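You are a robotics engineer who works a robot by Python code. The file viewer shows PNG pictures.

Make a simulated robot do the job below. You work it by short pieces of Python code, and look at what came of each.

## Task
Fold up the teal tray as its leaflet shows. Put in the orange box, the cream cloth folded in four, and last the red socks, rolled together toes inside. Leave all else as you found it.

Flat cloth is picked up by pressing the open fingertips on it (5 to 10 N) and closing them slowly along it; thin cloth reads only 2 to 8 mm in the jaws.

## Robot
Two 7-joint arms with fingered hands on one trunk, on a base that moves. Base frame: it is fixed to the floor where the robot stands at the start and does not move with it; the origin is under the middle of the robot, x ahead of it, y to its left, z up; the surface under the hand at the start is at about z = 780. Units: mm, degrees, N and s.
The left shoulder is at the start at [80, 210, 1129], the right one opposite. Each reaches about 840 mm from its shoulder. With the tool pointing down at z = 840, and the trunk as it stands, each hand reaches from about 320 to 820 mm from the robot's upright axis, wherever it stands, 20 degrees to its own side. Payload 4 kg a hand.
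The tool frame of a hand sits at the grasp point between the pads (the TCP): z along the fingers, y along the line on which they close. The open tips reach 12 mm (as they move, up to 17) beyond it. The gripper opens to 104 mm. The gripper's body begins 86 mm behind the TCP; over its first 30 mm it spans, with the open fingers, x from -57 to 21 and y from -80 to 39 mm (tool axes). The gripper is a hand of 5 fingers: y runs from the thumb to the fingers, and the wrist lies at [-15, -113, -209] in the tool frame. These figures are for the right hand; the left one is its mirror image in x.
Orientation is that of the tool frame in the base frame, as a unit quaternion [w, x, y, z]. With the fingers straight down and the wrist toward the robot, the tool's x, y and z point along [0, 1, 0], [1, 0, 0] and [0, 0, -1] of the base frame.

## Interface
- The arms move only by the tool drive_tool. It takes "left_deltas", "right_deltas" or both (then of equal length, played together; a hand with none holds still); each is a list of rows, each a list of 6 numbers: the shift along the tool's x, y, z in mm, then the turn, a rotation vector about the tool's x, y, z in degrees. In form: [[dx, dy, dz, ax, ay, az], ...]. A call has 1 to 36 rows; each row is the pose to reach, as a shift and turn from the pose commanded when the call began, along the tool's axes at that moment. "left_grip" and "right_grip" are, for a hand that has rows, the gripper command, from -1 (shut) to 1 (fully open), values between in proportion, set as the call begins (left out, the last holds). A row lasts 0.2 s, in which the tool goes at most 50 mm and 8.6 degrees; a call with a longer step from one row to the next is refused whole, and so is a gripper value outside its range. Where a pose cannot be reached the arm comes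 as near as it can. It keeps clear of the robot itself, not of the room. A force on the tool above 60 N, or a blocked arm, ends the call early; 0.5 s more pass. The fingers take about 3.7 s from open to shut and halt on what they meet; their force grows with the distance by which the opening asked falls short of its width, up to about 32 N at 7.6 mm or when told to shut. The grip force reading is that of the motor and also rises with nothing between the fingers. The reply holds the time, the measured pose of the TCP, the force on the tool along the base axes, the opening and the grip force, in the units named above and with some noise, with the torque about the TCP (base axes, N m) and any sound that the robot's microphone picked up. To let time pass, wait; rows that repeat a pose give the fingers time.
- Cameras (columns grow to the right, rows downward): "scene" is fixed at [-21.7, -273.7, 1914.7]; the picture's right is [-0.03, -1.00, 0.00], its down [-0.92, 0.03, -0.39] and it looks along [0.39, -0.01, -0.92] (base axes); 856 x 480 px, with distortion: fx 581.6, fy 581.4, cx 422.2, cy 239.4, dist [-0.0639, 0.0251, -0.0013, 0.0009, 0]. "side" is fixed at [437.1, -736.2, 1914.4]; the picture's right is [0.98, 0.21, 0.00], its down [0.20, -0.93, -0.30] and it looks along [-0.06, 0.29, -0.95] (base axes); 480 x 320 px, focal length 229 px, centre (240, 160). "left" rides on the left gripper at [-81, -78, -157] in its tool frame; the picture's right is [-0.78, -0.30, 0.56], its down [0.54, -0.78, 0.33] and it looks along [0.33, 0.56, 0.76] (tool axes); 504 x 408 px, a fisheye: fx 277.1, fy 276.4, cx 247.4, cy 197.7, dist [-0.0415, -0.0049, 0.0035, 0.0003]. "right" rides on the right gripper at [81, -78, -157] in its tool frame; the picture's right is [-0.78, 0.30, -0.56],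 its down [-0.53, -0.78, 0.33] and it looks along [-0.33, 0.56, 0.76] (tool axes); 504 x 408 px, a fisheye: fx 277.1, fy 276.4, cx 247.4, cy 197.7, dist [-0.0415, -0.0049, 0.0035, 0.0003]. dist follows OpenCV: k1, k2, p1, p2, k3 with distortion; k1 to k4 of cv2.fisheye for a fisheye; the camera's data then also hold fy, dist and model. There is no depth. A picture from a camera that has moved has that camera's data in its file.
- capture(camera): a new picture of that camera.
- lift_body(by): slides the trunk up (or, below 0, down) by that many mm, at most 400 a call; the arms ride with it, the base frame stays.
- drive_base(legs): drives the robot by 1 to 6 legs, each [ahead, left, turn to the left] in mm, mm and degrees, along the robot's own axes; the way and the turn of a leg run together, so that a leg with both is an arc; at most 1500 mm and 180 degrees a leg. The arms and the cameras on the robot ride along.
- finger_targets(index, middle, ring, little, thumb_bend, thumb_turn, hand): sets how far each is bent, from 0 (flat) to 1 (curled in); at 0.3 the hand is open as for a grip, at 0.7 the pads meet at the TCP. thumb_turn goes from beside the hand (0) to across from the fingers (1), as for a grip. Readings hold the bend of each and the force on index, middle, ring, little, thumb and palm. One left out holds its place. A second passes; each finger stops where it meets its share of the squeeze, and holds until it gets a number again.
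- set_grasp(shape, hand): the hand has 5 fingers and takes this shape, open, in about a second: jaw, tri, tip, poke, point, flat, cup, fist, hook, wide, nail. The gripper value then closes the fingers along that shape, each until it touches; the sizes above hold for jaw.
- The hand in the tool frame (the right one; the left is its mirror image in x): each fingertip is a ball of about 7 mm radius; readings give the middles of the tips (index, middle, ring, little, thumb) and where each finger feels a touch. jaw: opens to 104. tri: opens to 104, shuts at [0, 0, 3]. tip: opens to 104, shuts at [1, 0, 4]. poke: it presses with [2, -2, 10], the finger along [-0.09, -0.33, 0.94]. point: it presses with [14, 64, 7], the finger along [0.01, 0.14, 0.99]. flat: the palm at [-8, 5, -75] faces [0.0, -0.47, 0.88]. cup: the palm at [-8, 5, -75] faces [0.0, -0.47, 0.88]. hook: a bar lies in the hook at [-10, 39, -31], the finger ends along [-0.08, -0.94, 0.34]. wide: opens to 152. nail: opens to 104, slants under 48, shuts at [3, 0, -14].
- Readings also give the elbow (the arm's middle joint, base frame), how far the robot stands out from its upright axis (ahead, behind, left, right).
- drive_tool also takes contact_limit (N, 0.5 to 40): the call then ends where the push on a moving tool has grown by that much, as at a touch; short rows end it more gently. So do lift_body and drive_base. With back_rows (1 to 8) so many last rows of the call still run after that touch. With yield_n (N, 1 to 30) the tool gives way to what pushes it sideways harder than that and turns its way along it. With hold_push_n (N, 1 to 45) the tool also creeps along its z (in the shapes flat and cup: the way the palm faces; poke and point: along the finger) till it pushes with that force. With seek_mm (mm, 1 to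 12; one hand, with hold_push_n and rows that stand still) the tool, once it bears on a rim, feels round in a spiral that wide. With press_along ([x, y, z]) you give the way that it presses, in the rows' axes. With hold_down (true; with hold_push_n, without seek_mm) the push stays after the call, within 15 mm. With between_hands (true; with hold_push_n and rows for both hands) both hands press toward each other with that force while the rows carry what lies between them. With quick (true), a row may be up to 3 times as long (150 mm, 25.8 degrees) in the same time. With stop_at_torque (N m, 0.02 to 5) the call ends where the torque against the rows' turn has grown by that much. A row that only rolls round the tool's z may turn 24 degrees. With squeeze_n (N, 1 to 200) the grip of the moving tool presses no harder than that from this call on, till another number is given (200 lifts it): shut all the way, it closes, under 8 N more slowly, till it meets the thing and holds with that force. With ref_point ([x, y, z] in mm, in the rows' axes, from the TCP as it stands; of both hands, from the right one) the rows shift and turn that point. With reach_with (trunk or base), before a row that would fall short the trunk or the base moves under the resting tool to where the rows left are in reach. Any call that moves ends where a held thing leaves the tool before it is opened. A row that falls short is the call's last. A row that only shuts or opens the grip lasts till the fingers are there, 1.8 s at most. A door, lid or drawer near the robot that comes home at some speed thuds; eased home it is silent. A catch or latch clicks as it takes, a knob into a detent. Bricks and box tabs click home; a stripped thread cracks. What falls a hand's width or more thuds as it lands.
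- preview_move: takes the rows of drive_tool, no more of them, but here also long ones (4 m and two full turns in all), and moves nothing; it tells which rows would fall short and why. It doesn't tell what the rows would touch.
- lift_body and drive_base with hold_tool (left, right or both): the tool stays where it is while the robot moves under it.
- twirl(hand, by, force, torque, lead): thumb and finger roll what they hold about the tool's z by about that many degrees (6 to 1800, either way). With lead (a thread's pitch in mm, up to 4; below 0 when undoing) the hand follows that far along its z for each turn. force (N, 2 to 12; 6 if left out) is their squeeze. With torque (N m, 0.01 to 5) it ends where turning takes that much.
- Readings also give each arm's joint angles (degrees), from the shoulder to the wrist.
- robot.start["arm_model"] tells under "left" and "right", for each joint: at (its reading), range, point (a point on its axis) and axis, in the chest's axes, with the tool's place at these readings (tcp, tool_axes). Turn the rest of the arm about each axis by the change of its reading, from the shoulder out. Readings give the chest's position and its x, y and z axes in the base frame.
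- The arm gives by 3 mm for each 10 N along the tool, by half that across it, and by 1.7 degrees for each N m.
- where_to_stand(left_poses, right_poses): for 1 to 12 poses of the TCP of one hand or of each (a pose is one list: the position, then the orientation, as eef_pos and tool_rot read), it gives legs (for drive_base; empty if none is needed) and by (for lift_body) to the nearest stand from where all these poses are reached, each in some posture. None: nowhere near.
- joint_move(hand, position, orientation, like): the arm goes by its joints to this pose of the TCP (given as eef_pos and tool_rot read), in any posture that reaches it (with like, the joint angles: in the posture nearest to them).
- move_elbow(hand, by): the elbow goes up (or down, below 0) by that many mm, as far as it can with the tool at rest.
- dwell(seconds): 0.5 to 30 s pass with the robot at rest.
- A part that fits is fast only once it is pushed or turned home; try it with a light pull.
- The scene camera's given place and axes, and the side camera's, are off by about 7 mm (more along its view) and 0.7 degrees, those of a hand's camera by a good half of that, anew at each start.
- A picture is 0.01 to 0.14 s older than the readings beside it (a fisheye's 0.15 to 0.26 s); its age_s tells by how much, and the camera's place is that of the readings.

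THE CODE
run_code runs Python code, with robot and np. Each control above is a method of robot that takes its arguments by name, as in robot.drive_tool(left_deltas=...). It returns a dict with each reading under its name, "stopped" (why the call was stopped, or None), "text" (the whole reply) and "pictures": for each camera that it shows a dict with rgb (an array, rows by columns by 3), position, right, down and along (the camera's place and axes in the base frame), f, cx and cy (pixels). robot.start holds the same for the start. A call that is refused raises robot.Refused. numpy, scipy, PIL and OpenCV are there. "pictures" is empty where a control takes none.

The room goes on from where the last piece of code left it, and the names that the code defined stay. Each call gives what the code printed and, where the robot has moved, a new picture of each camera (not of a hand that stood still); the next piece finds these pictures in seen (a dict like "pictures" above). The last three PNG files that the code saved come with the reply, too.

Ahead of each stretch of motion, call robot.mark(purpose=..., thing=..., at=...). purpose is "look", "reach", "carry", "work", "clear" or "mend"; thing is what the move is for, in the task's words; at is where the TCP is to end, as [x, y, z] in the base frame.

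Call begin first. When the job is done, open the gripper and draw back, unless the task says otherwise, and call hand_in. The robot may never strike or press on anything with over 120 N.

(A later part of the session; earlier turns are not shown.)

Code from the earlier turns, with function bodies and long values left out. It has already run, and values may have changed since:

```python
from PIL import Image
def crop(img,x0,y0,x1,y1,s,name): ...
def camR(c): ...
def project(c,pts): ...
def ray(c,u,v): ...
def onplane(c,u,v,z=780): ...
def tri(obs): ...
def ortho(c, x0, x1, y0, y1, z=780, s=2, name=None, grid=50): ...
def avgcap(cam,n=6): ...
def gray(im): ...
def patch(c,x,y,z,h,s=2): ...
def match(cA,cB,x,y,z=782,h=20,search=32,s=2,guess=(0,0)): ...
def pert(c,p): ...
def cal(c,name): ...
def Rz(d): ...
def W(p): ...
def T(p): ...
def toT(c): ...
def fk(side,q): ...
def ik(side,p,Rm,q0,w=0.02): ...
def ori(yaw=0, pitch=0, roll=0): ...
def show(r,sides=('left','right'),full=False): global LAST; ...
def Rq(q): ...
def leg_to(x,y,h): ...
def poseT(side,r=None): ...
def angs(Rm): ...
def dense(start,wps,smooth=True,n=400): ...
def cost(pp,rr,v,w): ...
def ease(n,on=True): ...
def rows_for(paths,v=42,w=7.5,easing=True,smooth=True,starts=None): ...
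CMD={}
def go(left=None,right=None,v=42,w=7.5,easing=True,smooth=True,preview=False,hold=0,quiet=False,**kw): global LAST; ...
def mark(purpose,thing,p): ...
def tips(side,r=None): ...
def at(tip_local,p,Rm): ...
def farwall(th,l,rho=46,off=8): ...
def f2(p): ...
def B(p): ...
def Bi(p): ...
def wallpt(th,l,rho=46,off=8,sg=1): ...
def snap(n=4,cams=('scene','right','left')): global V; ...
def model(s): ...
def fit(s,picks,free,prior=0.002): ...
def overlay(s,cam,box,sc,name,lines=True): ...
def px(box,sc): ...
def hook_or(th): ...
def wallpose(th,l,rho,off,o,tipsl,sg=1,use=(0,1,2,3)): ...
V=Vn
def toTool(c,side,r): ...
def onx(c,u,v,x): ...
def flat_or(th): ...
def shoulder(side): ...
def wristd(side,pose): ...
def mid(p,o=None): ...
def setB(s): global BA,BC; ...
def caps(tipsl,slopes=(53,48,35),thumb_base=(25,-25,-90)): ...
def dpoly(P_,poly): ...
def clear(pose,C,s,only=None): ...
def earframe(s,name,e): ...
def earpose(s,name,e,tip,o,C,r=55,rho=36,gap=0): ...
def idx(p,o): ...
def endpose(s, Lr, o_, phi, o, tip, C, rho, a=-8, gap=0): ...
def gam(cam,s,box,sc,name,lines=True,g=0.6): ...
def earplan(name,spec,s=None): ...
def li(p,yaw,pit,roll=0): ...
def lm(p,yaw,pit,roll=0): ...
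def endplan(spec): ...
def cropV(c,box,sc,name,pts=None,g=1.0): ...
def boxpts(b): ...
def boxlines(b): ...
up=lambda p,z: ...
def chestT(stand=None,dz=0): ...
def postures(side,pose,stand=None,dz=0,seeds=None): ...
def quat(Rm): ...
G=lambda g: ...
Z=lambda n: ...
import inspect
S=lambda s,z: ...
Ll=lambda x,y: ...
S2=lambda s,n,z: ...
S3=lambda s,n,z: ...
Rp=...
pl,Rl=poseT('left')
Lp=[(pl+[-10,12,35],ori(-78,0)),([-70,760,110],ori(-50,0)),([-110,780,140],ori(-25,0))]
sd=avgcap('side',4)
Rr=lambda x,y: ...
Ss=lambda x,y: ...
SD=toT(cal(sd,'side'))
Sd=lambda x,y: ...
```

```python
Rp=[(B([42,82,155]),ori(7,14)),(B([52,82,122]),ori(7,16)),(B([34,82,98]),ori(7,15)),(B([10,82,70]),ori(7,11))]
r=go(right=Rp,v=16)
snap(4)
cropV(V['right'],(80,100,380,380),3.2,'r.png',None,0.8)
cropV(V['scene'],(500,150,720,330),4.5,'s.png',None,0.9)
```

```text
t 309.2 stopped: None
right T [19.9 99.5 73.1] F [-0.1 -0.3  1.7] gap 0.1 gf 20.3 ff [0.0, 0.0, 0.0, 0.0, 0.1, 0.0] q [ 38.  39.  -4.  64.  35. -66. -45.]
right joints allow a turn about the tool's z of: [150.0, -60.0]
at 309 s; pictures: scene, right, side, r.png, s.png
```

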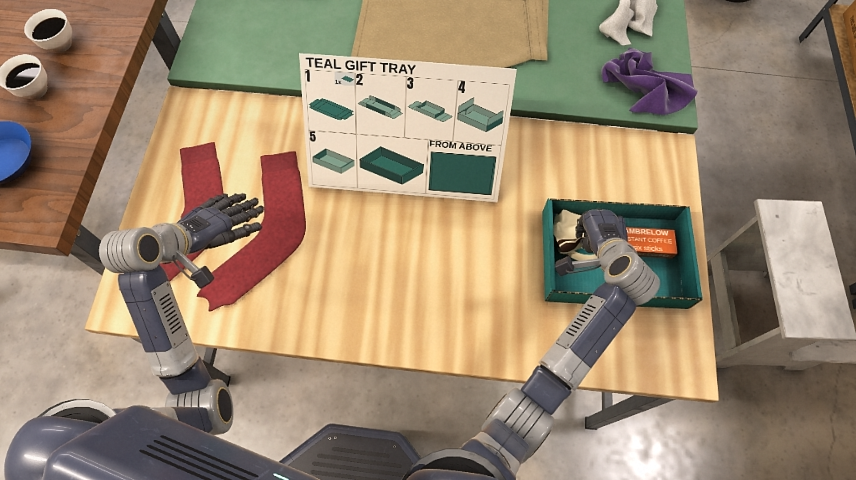

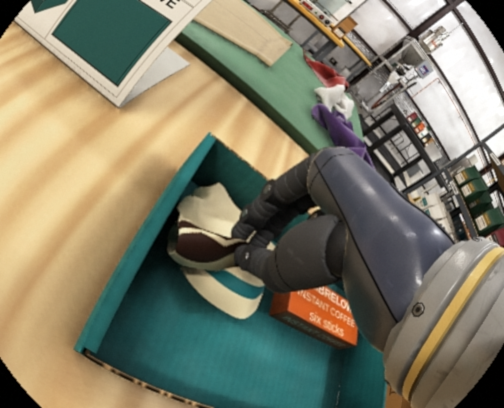

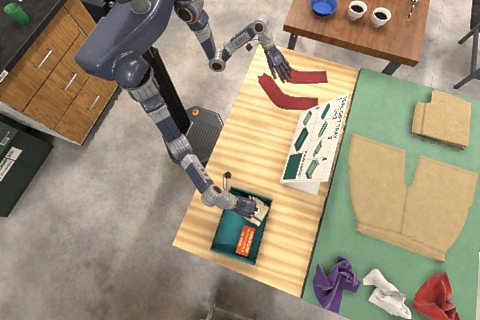

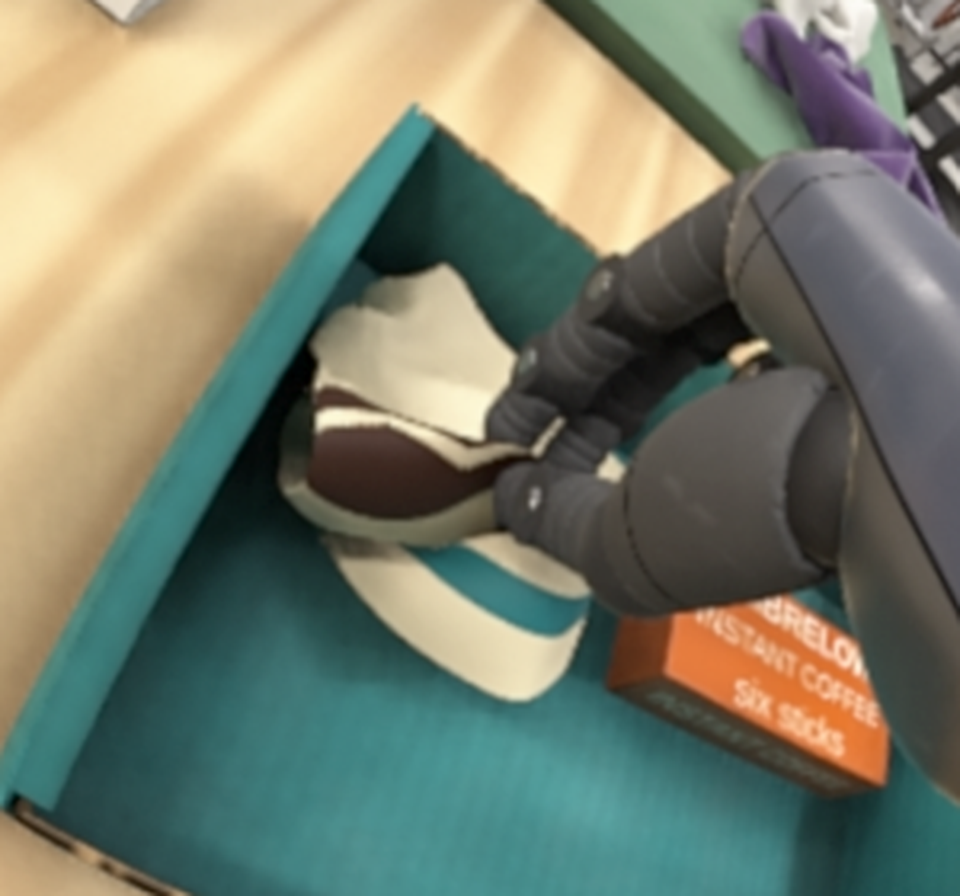

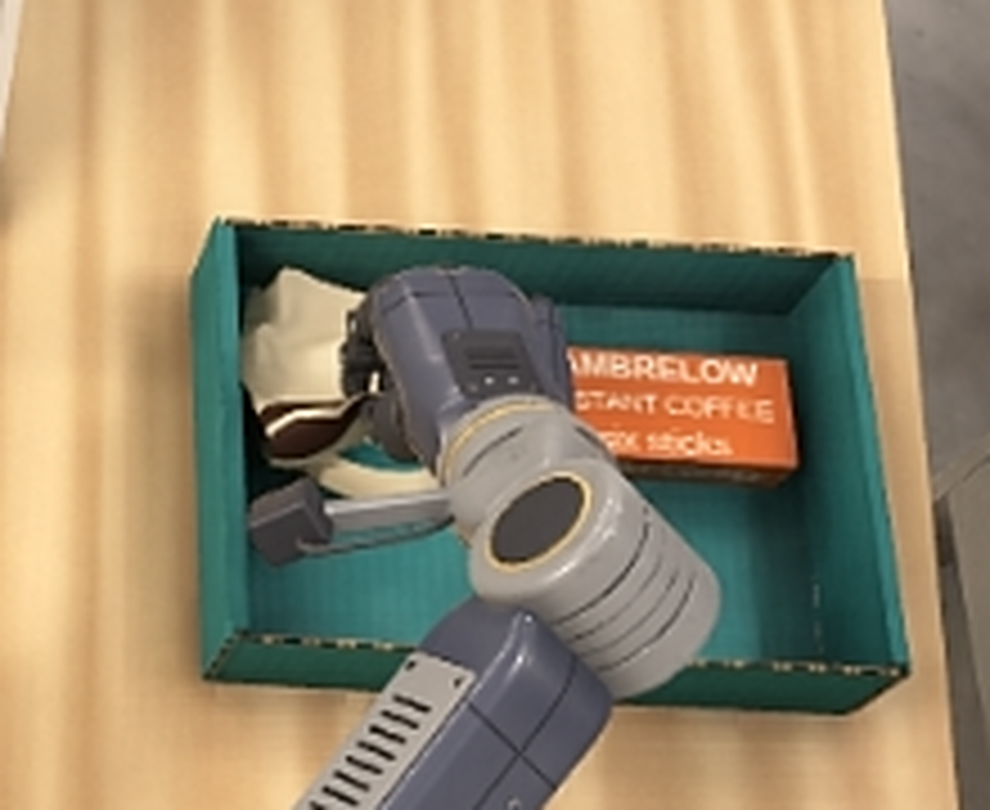

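```python
snap(6)
sd=avgcap('side',6); SD=toT(cal(sd,'side'))
cropV(V['right'],(150,190,300,330),6.5,'r.png',None,0.8)
cropV(V['scene'],(545,195,635,285),10,'s.png',None,0.9)
cropV(SD,(215,180,285,245),14,'sd.png',None,0.9)
Rr=lambda x,y:(V['right'],80+x/3.2-.5,100+y/3.2-.5); Ss=lambda x,y:(V['scene'],500+x/4.5-.5,150+y/4.5-.5)
for n,L in [('bot far',[Rr(322,540),Ss(300,475)]),('far fold',[Rr(520,700),Ss(425,497)]),('stripe',[Rr(405,548),Ss(340,452)]),('hem top',[Rr(443,265),Ss(290,268)]),('tube low',[Rr(285,490),Ss(270,462)])]:
    p,e=tri(L); print(n,np.round(Bi(p),1),np.round(e,1))
```

```text
bot far [-13.6 108.3  35.9] [0.3 0.3]
far fold [-27.4  54.4  48.3] [1.7 1.7]
stripe [ 3.3 86.  25.5] [0.7 0.7]
hem top [101.  107.4  19.3] [1.4 1.4]
tube low [ -8.3 121.6  36.2] [0.1 0.1]
at 309 s; pictures: r.png, s.png, sd.png
```

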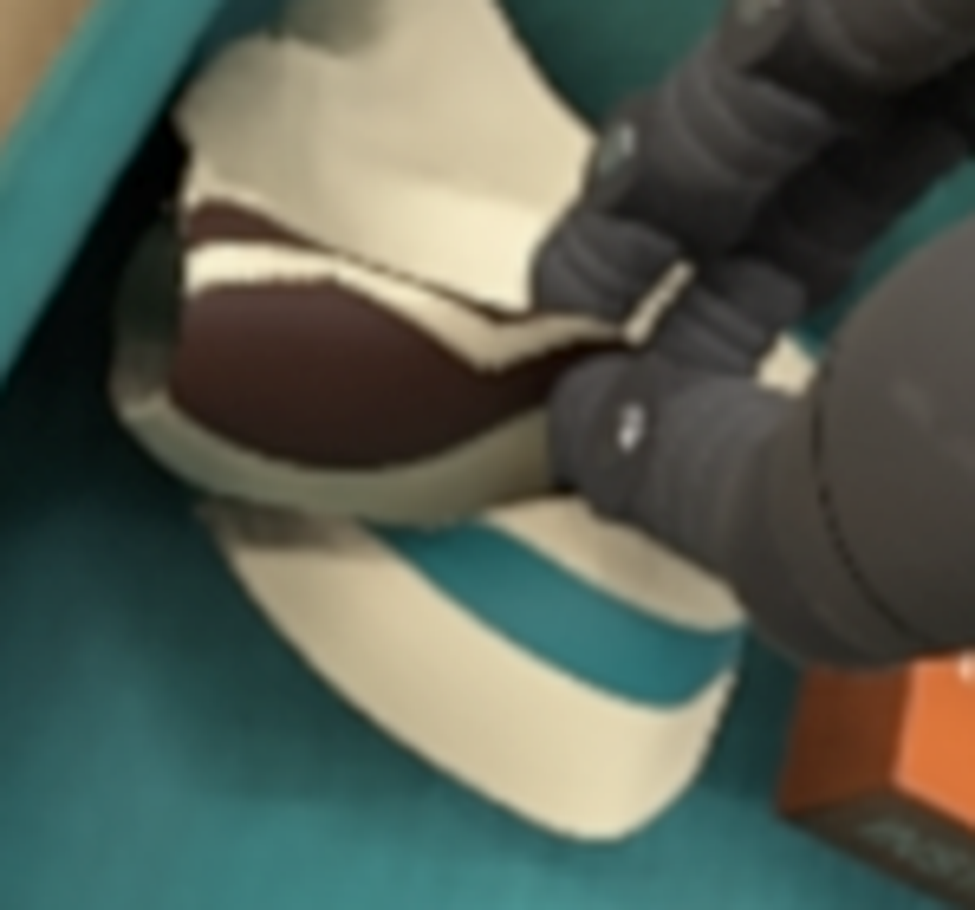

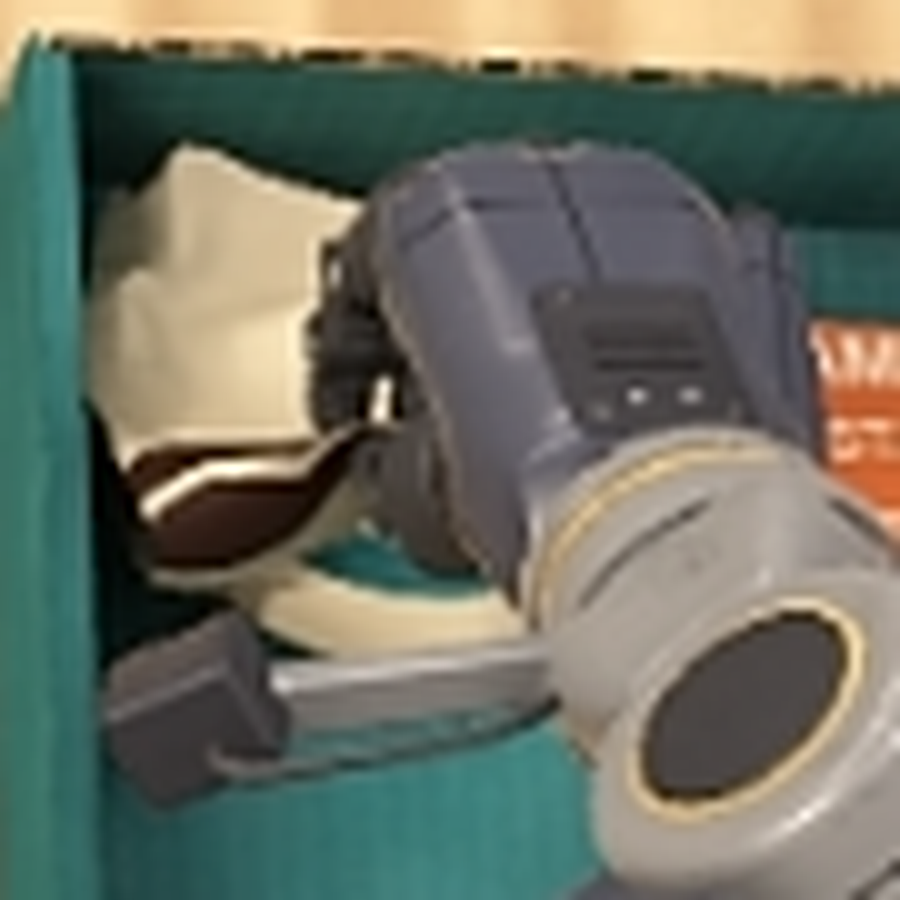

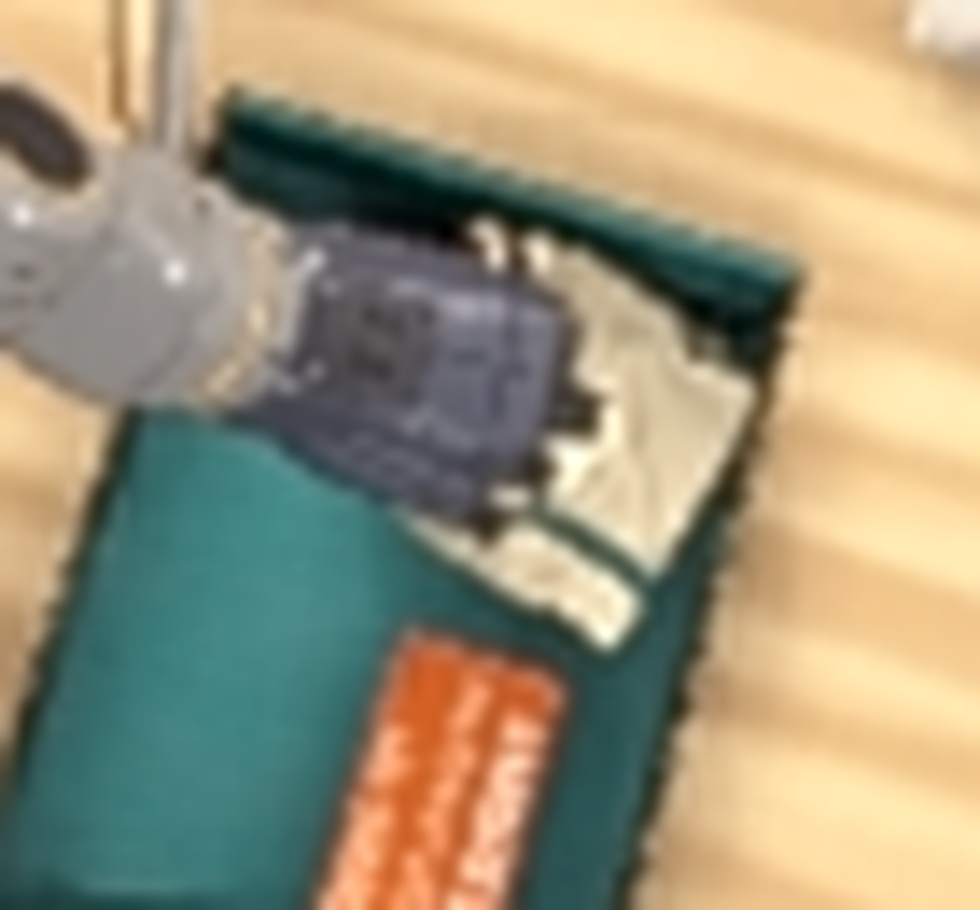

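```python
mark('mend','cream cloth',B([155,80,150]))
Rp=[(B([22,80,120]),ori(7,14)),(B([50,80,185]),ori(7,20)),(B([105,80,203]),ori(7,26)),(B([150,80,190]),ori(7,30)),(B([160,80,150]),ori(7,30))]
r=go(right=Rp,preview=True)
if 'every row' in r['text']:
    r=go(right=Rp,v=24)
    snap(4); sd=avgcap('side',4); SD=toT(cal(sd,'side'))
    cropV(V['right'],(80,120,380,400),3.2,'r.png',None,0.8)
    cropV(V['scene'],(500,110,720,290),4.5,'s.png',None,0.9)
    cropV(SD,(215,170,315,260),10,'sd.png',None,0.9)
```

```text
8 rows; every row is in reach
right fingertips at the last pose, as now bent (base frame): [[600.0, -627.0, 935.0], [600.0, -644.0, 935.0], [591.0, -662.0, 935.0], [586.0, -676.0, 948.0], [587.0, -636.0, 930.0]]
t 312.7 stopped: None
right T [169.3 103.8 154.1] F [-1.3  1.1 -0.7] gap 0.1 gf 19.4 ff [0.0, 0.1, 0.1, 0.0, 0.0, 0.1] q [ 29.  59.   3.  34.  51. -45. -60.]
right joints allow a turn about the tool's z of: [110.0, -20.0]
at 314 s; pictures: scene, right, side, r.png, s.png, sd.png
```

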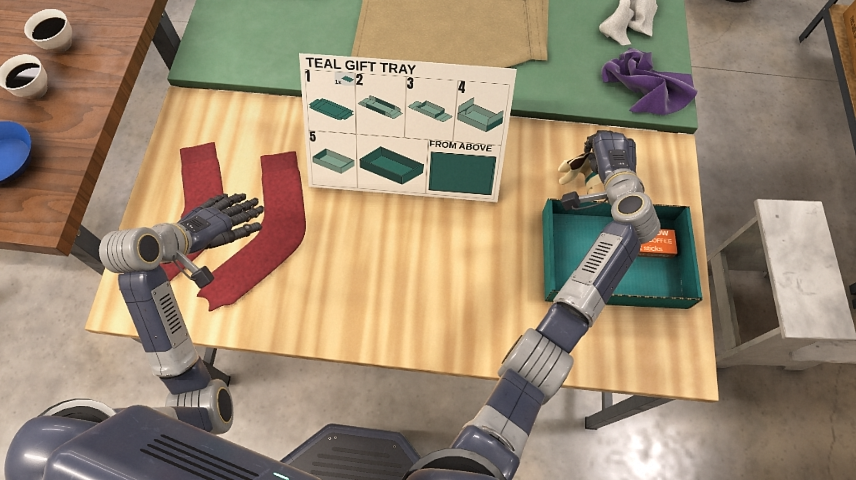

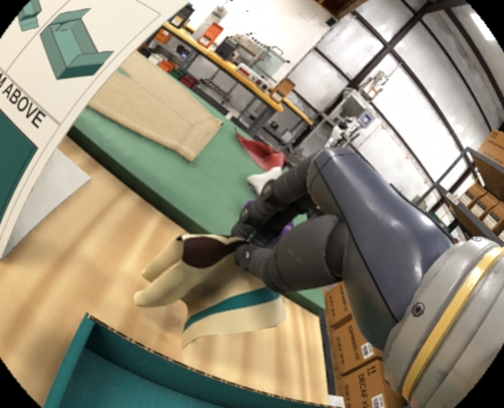

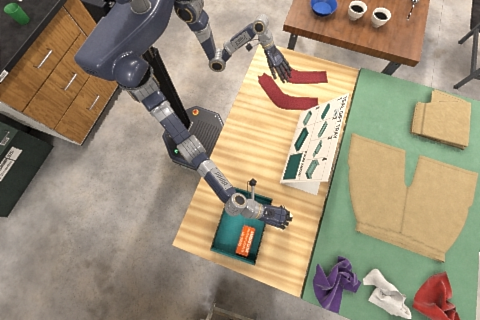

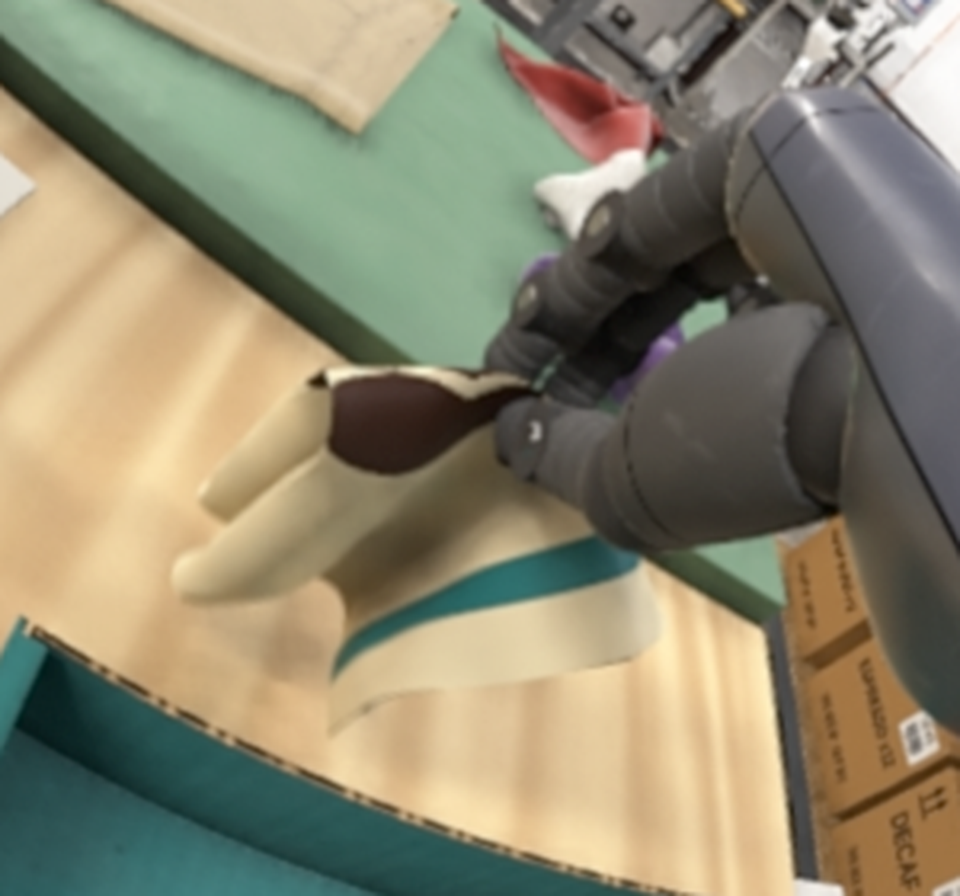

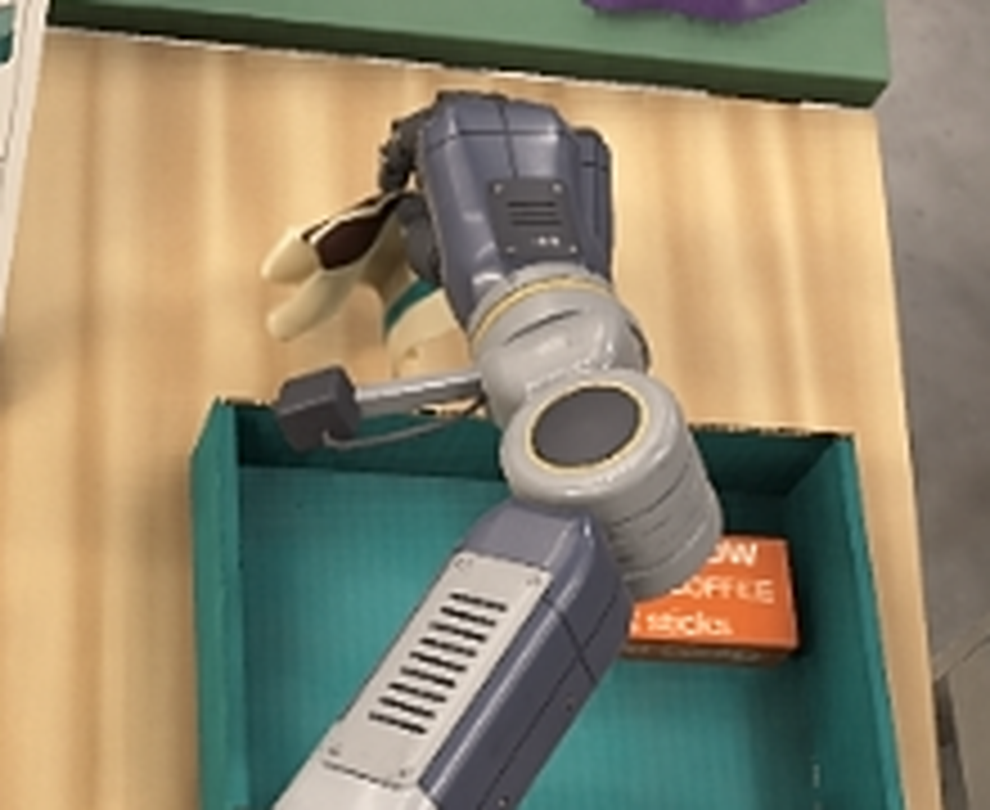

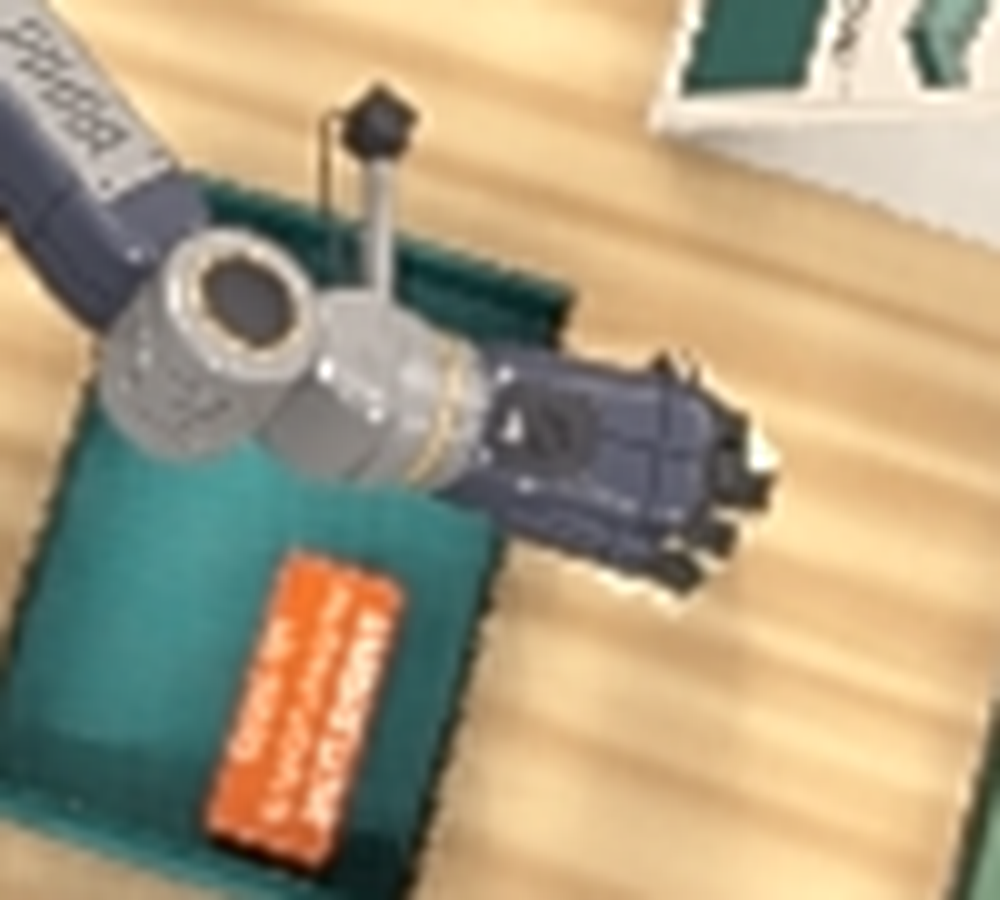

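```python
mark('carry','cream cloth',B([-32,82,17]))
Rp=[(B([150,70,132]),ori(17,30)),(B([125,72,126]),ori(20,30)),(B([95,79,121]),ori(18,28)),(B([65,84,110]),ori(13,24)),(B([40,85,92]),ori(9,20))]
r=go(right=Rp,preview=True)
if 'every row' in r['text']:
    r=go(right=Rp,v=14)
    snap(4); sd=avgcap('side',4); SD=toT(cal(sd,'side'))
    cropV(V['right'],(80,100,380,380),3.2,'r.png',None,0.8)
    cropV(V['scene'],(500,130,720,310),4.5,'s.png',None,0.9)
    cropV(SD,(215,170,315,260),10,'sd.png',None,0.9)
```

```text
6 rows; every row is in reach
right fingertips at the last pose, as now bent (base frame): [[481.0, -610.0, 875.0], [482.0, -627.0, 874.0], [474.0, -645.0, 877.0], [471.0, -659.0, 890.0], [467.0, -619.0, 872.0]]
t 316.8 stopped: None
right T [ 48.9 103.9  96.5] F [ 0.1  0.2 -0.2] gap 0.1 gf 20.1 ff [0.0, 0.1, 0.0, 0.1, 0.0, 0.0] q [ 36.  40.  -1.  62.  43. -61. -52.]
right joints allow a turn about the tool's z of: [160.0, -60.0]
at 318 s; pictures: scene, right, side, r.png, s.png, sd.png
```

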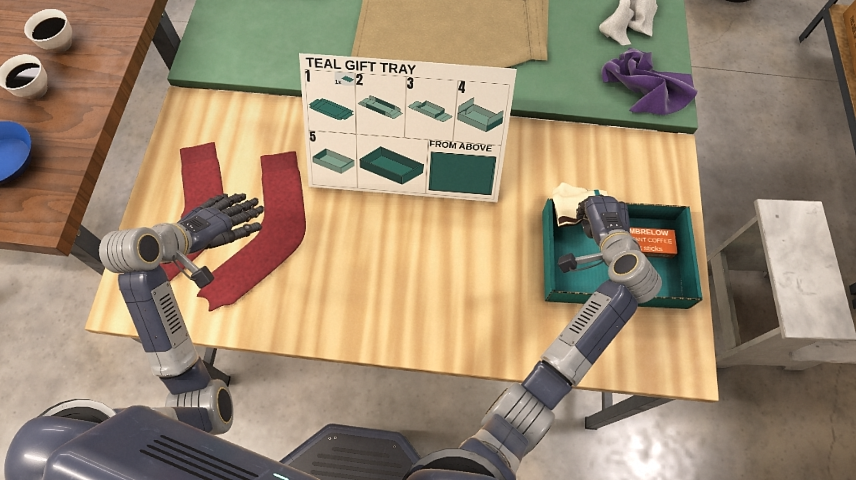

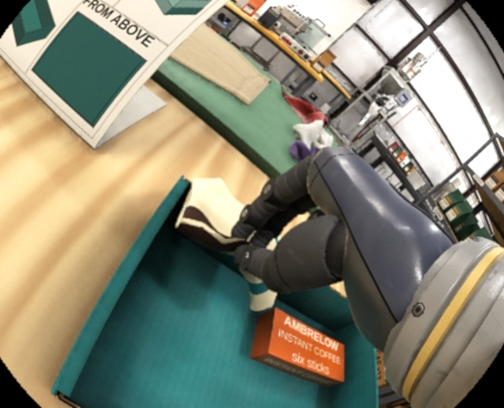

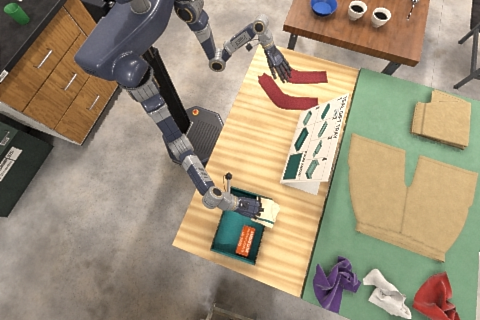

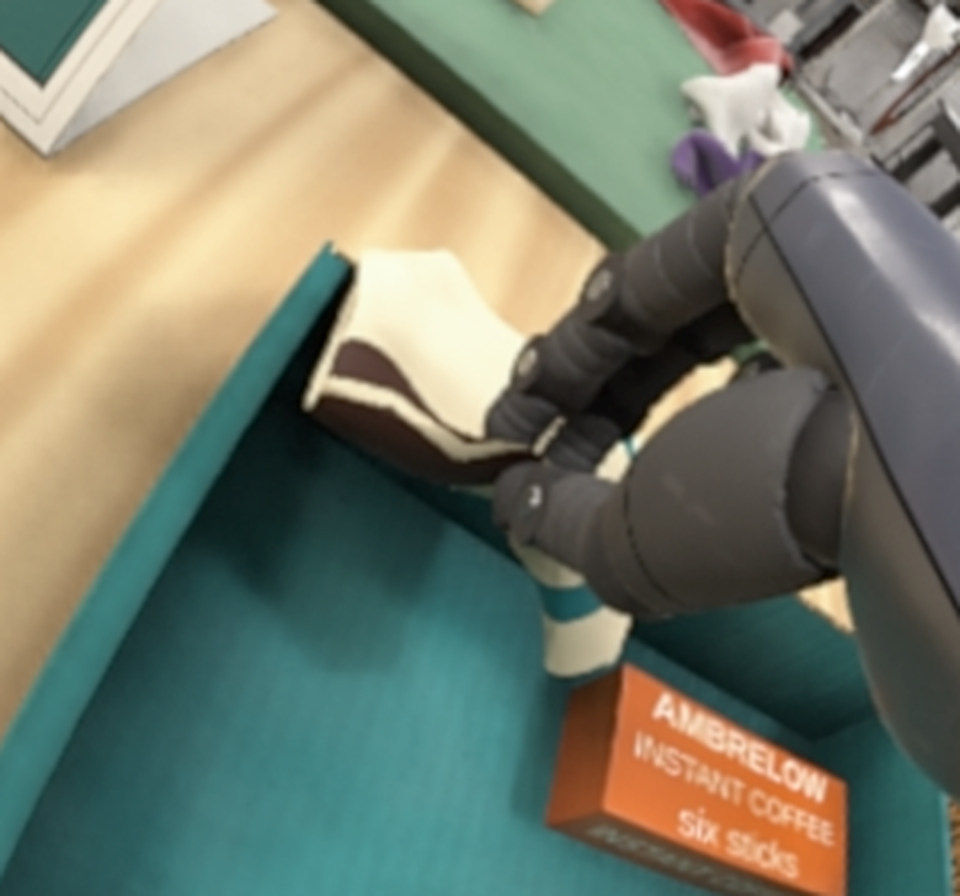

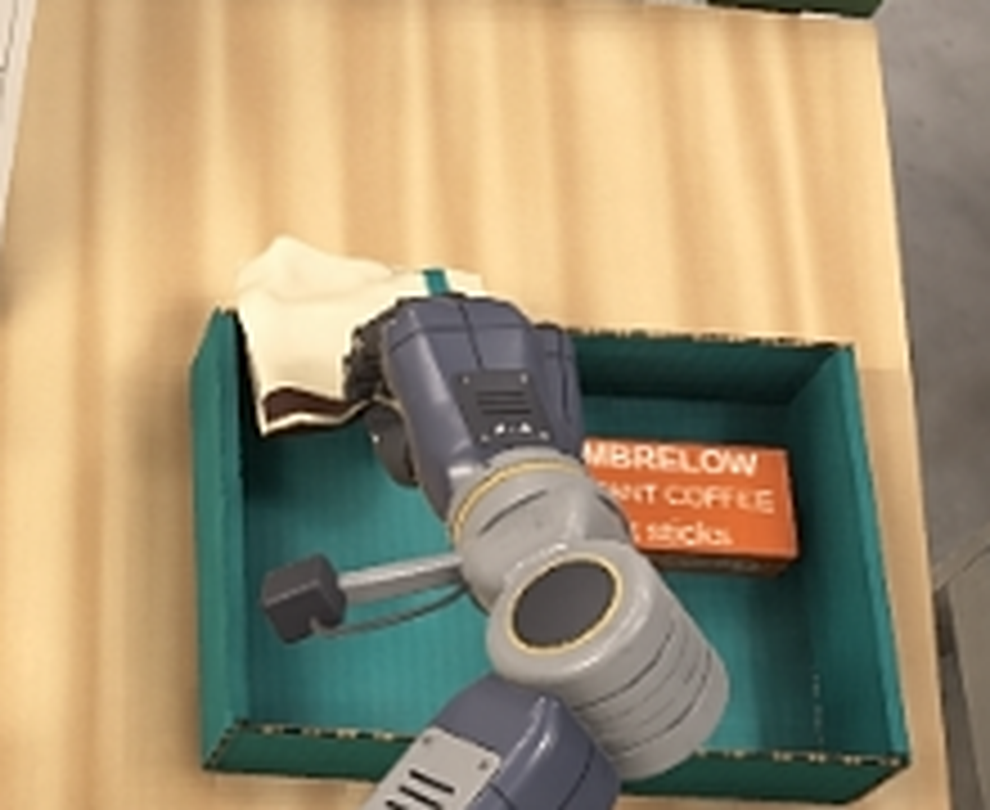

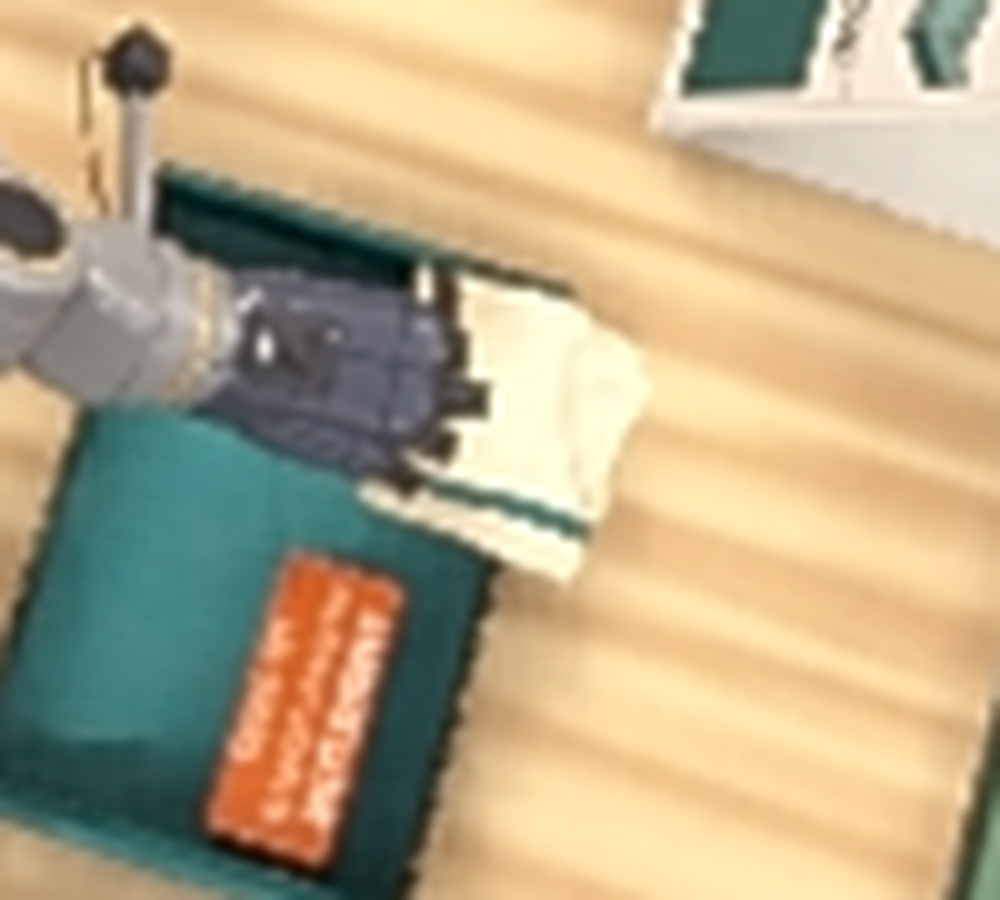

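```python
snap(8)
cropV(V['right'],(170,200,300,325),8,'r.png',None,0.7)
cropV(V['scene'],(545,175,645,255),10,'s.png',None,1.6)
sd=avgcap('side',8); SD=toT(cal(sd,'side')); cropV(SD,(240,188,290,236),20,'sd.png',None,2.0)
```

```text
at 318 s; pictures: r.png, s.png, sd.png
```

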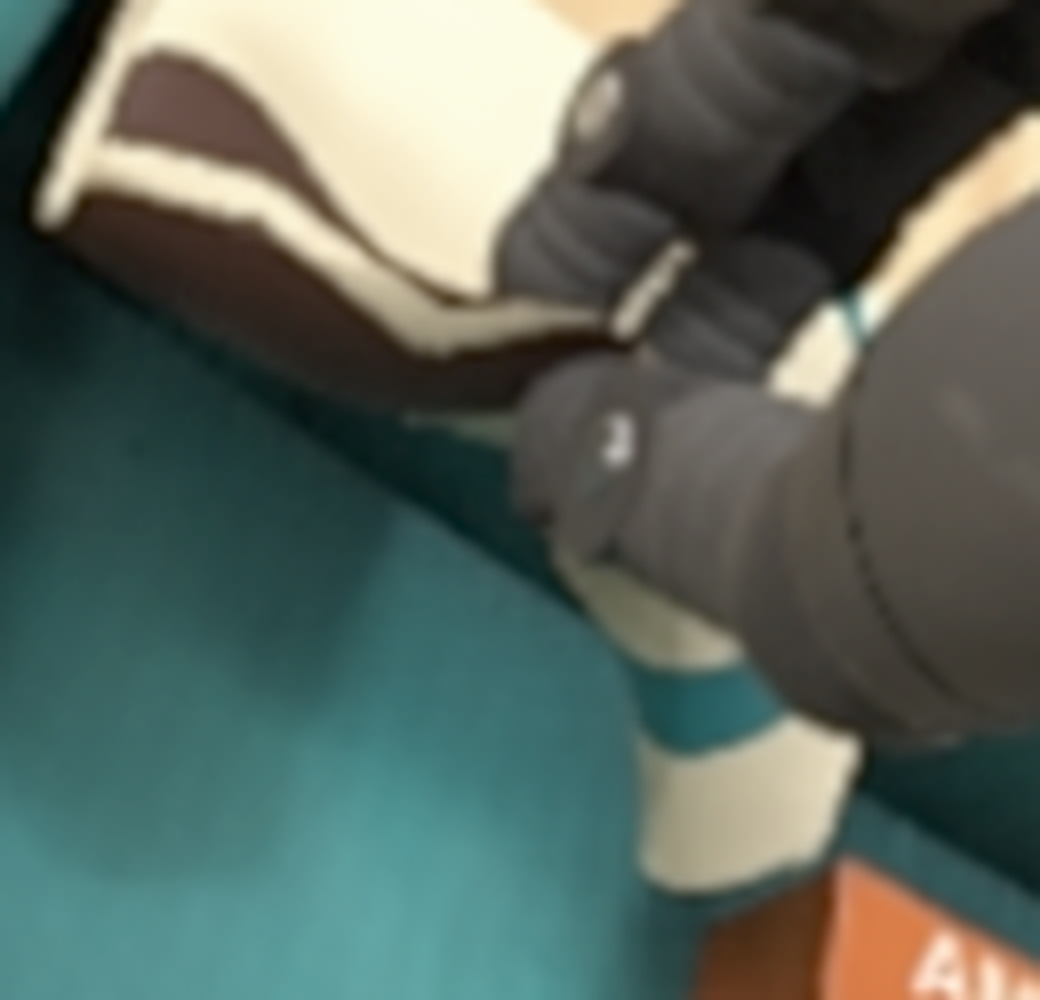

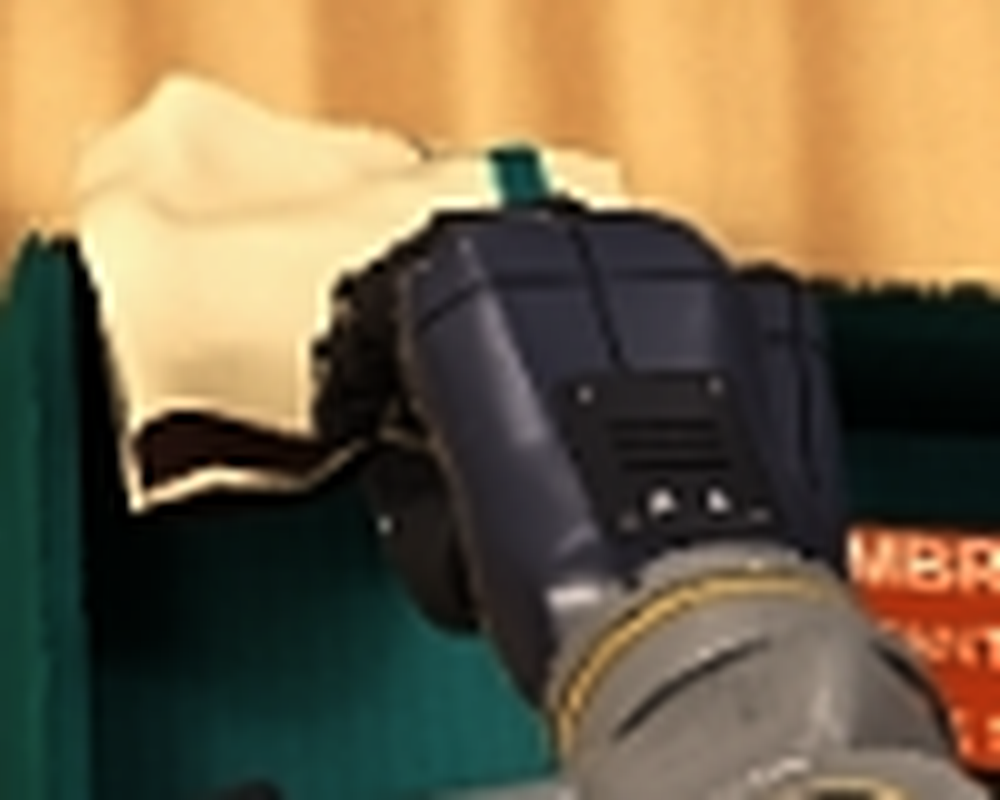

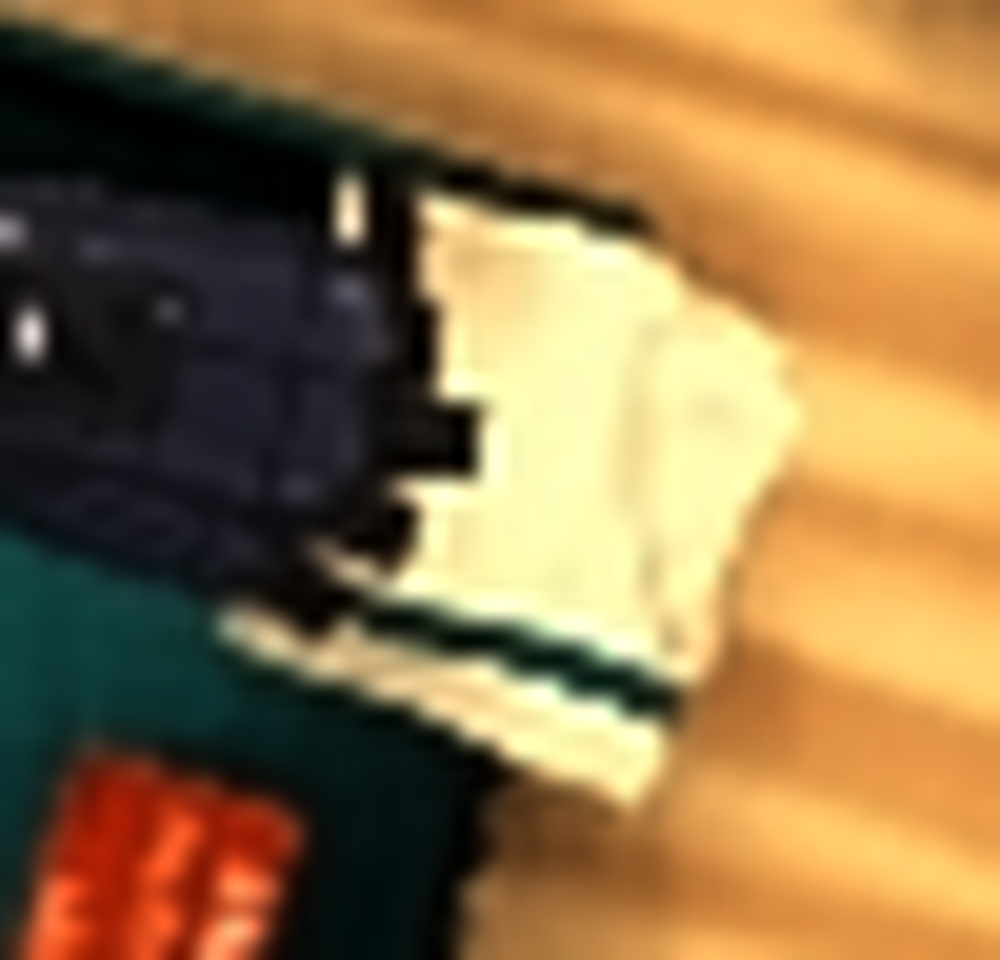

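```python
Rp=[(B([12,82,62]),ori(6,13)),(B([-14,80,35]),ori(5,6)),(B([-33,80,15]),ori(5,2))]
r=go(right=Rp,v=14)
print(np.round([Bi(p) for p in tips('right')],1))
snap(4); sd=avgcap('side',4); SD=toT(cal(sd,'side'))
cropV(V['right'],(100,90,380,370),3.4,'r.png',None,0.8)
cropV(V['scene'],(520,170,720,330),4.8,'s.png',None,0.9)
cropV(SD,(205,175,285,265),11,'sd.png',None,1.3)
```

```text
t 319.9 stopped: None
right T [-22.7  95.8  21.6] F [2.1 0.5 3.4] gap 0.3 gf 20.0 ff [0.1, 0.0, 0.0, 0.0, 0.0, 0.1] q [ 39.  34.  -4.  64.  28. -68. -43.]
right joints allow a turn about the tool's z of: [140.0, -60.0]
[[-25.1  88.   15.1]
 [-22.4  71.7  14.3]
 [-29.5  52.1  18.8]
 [-26.4  37.8  32.8]
 [-37.4  78.2  16.9]]
at 320 s; pictures: scene, right, side, r.png, s.png, sd.png
```

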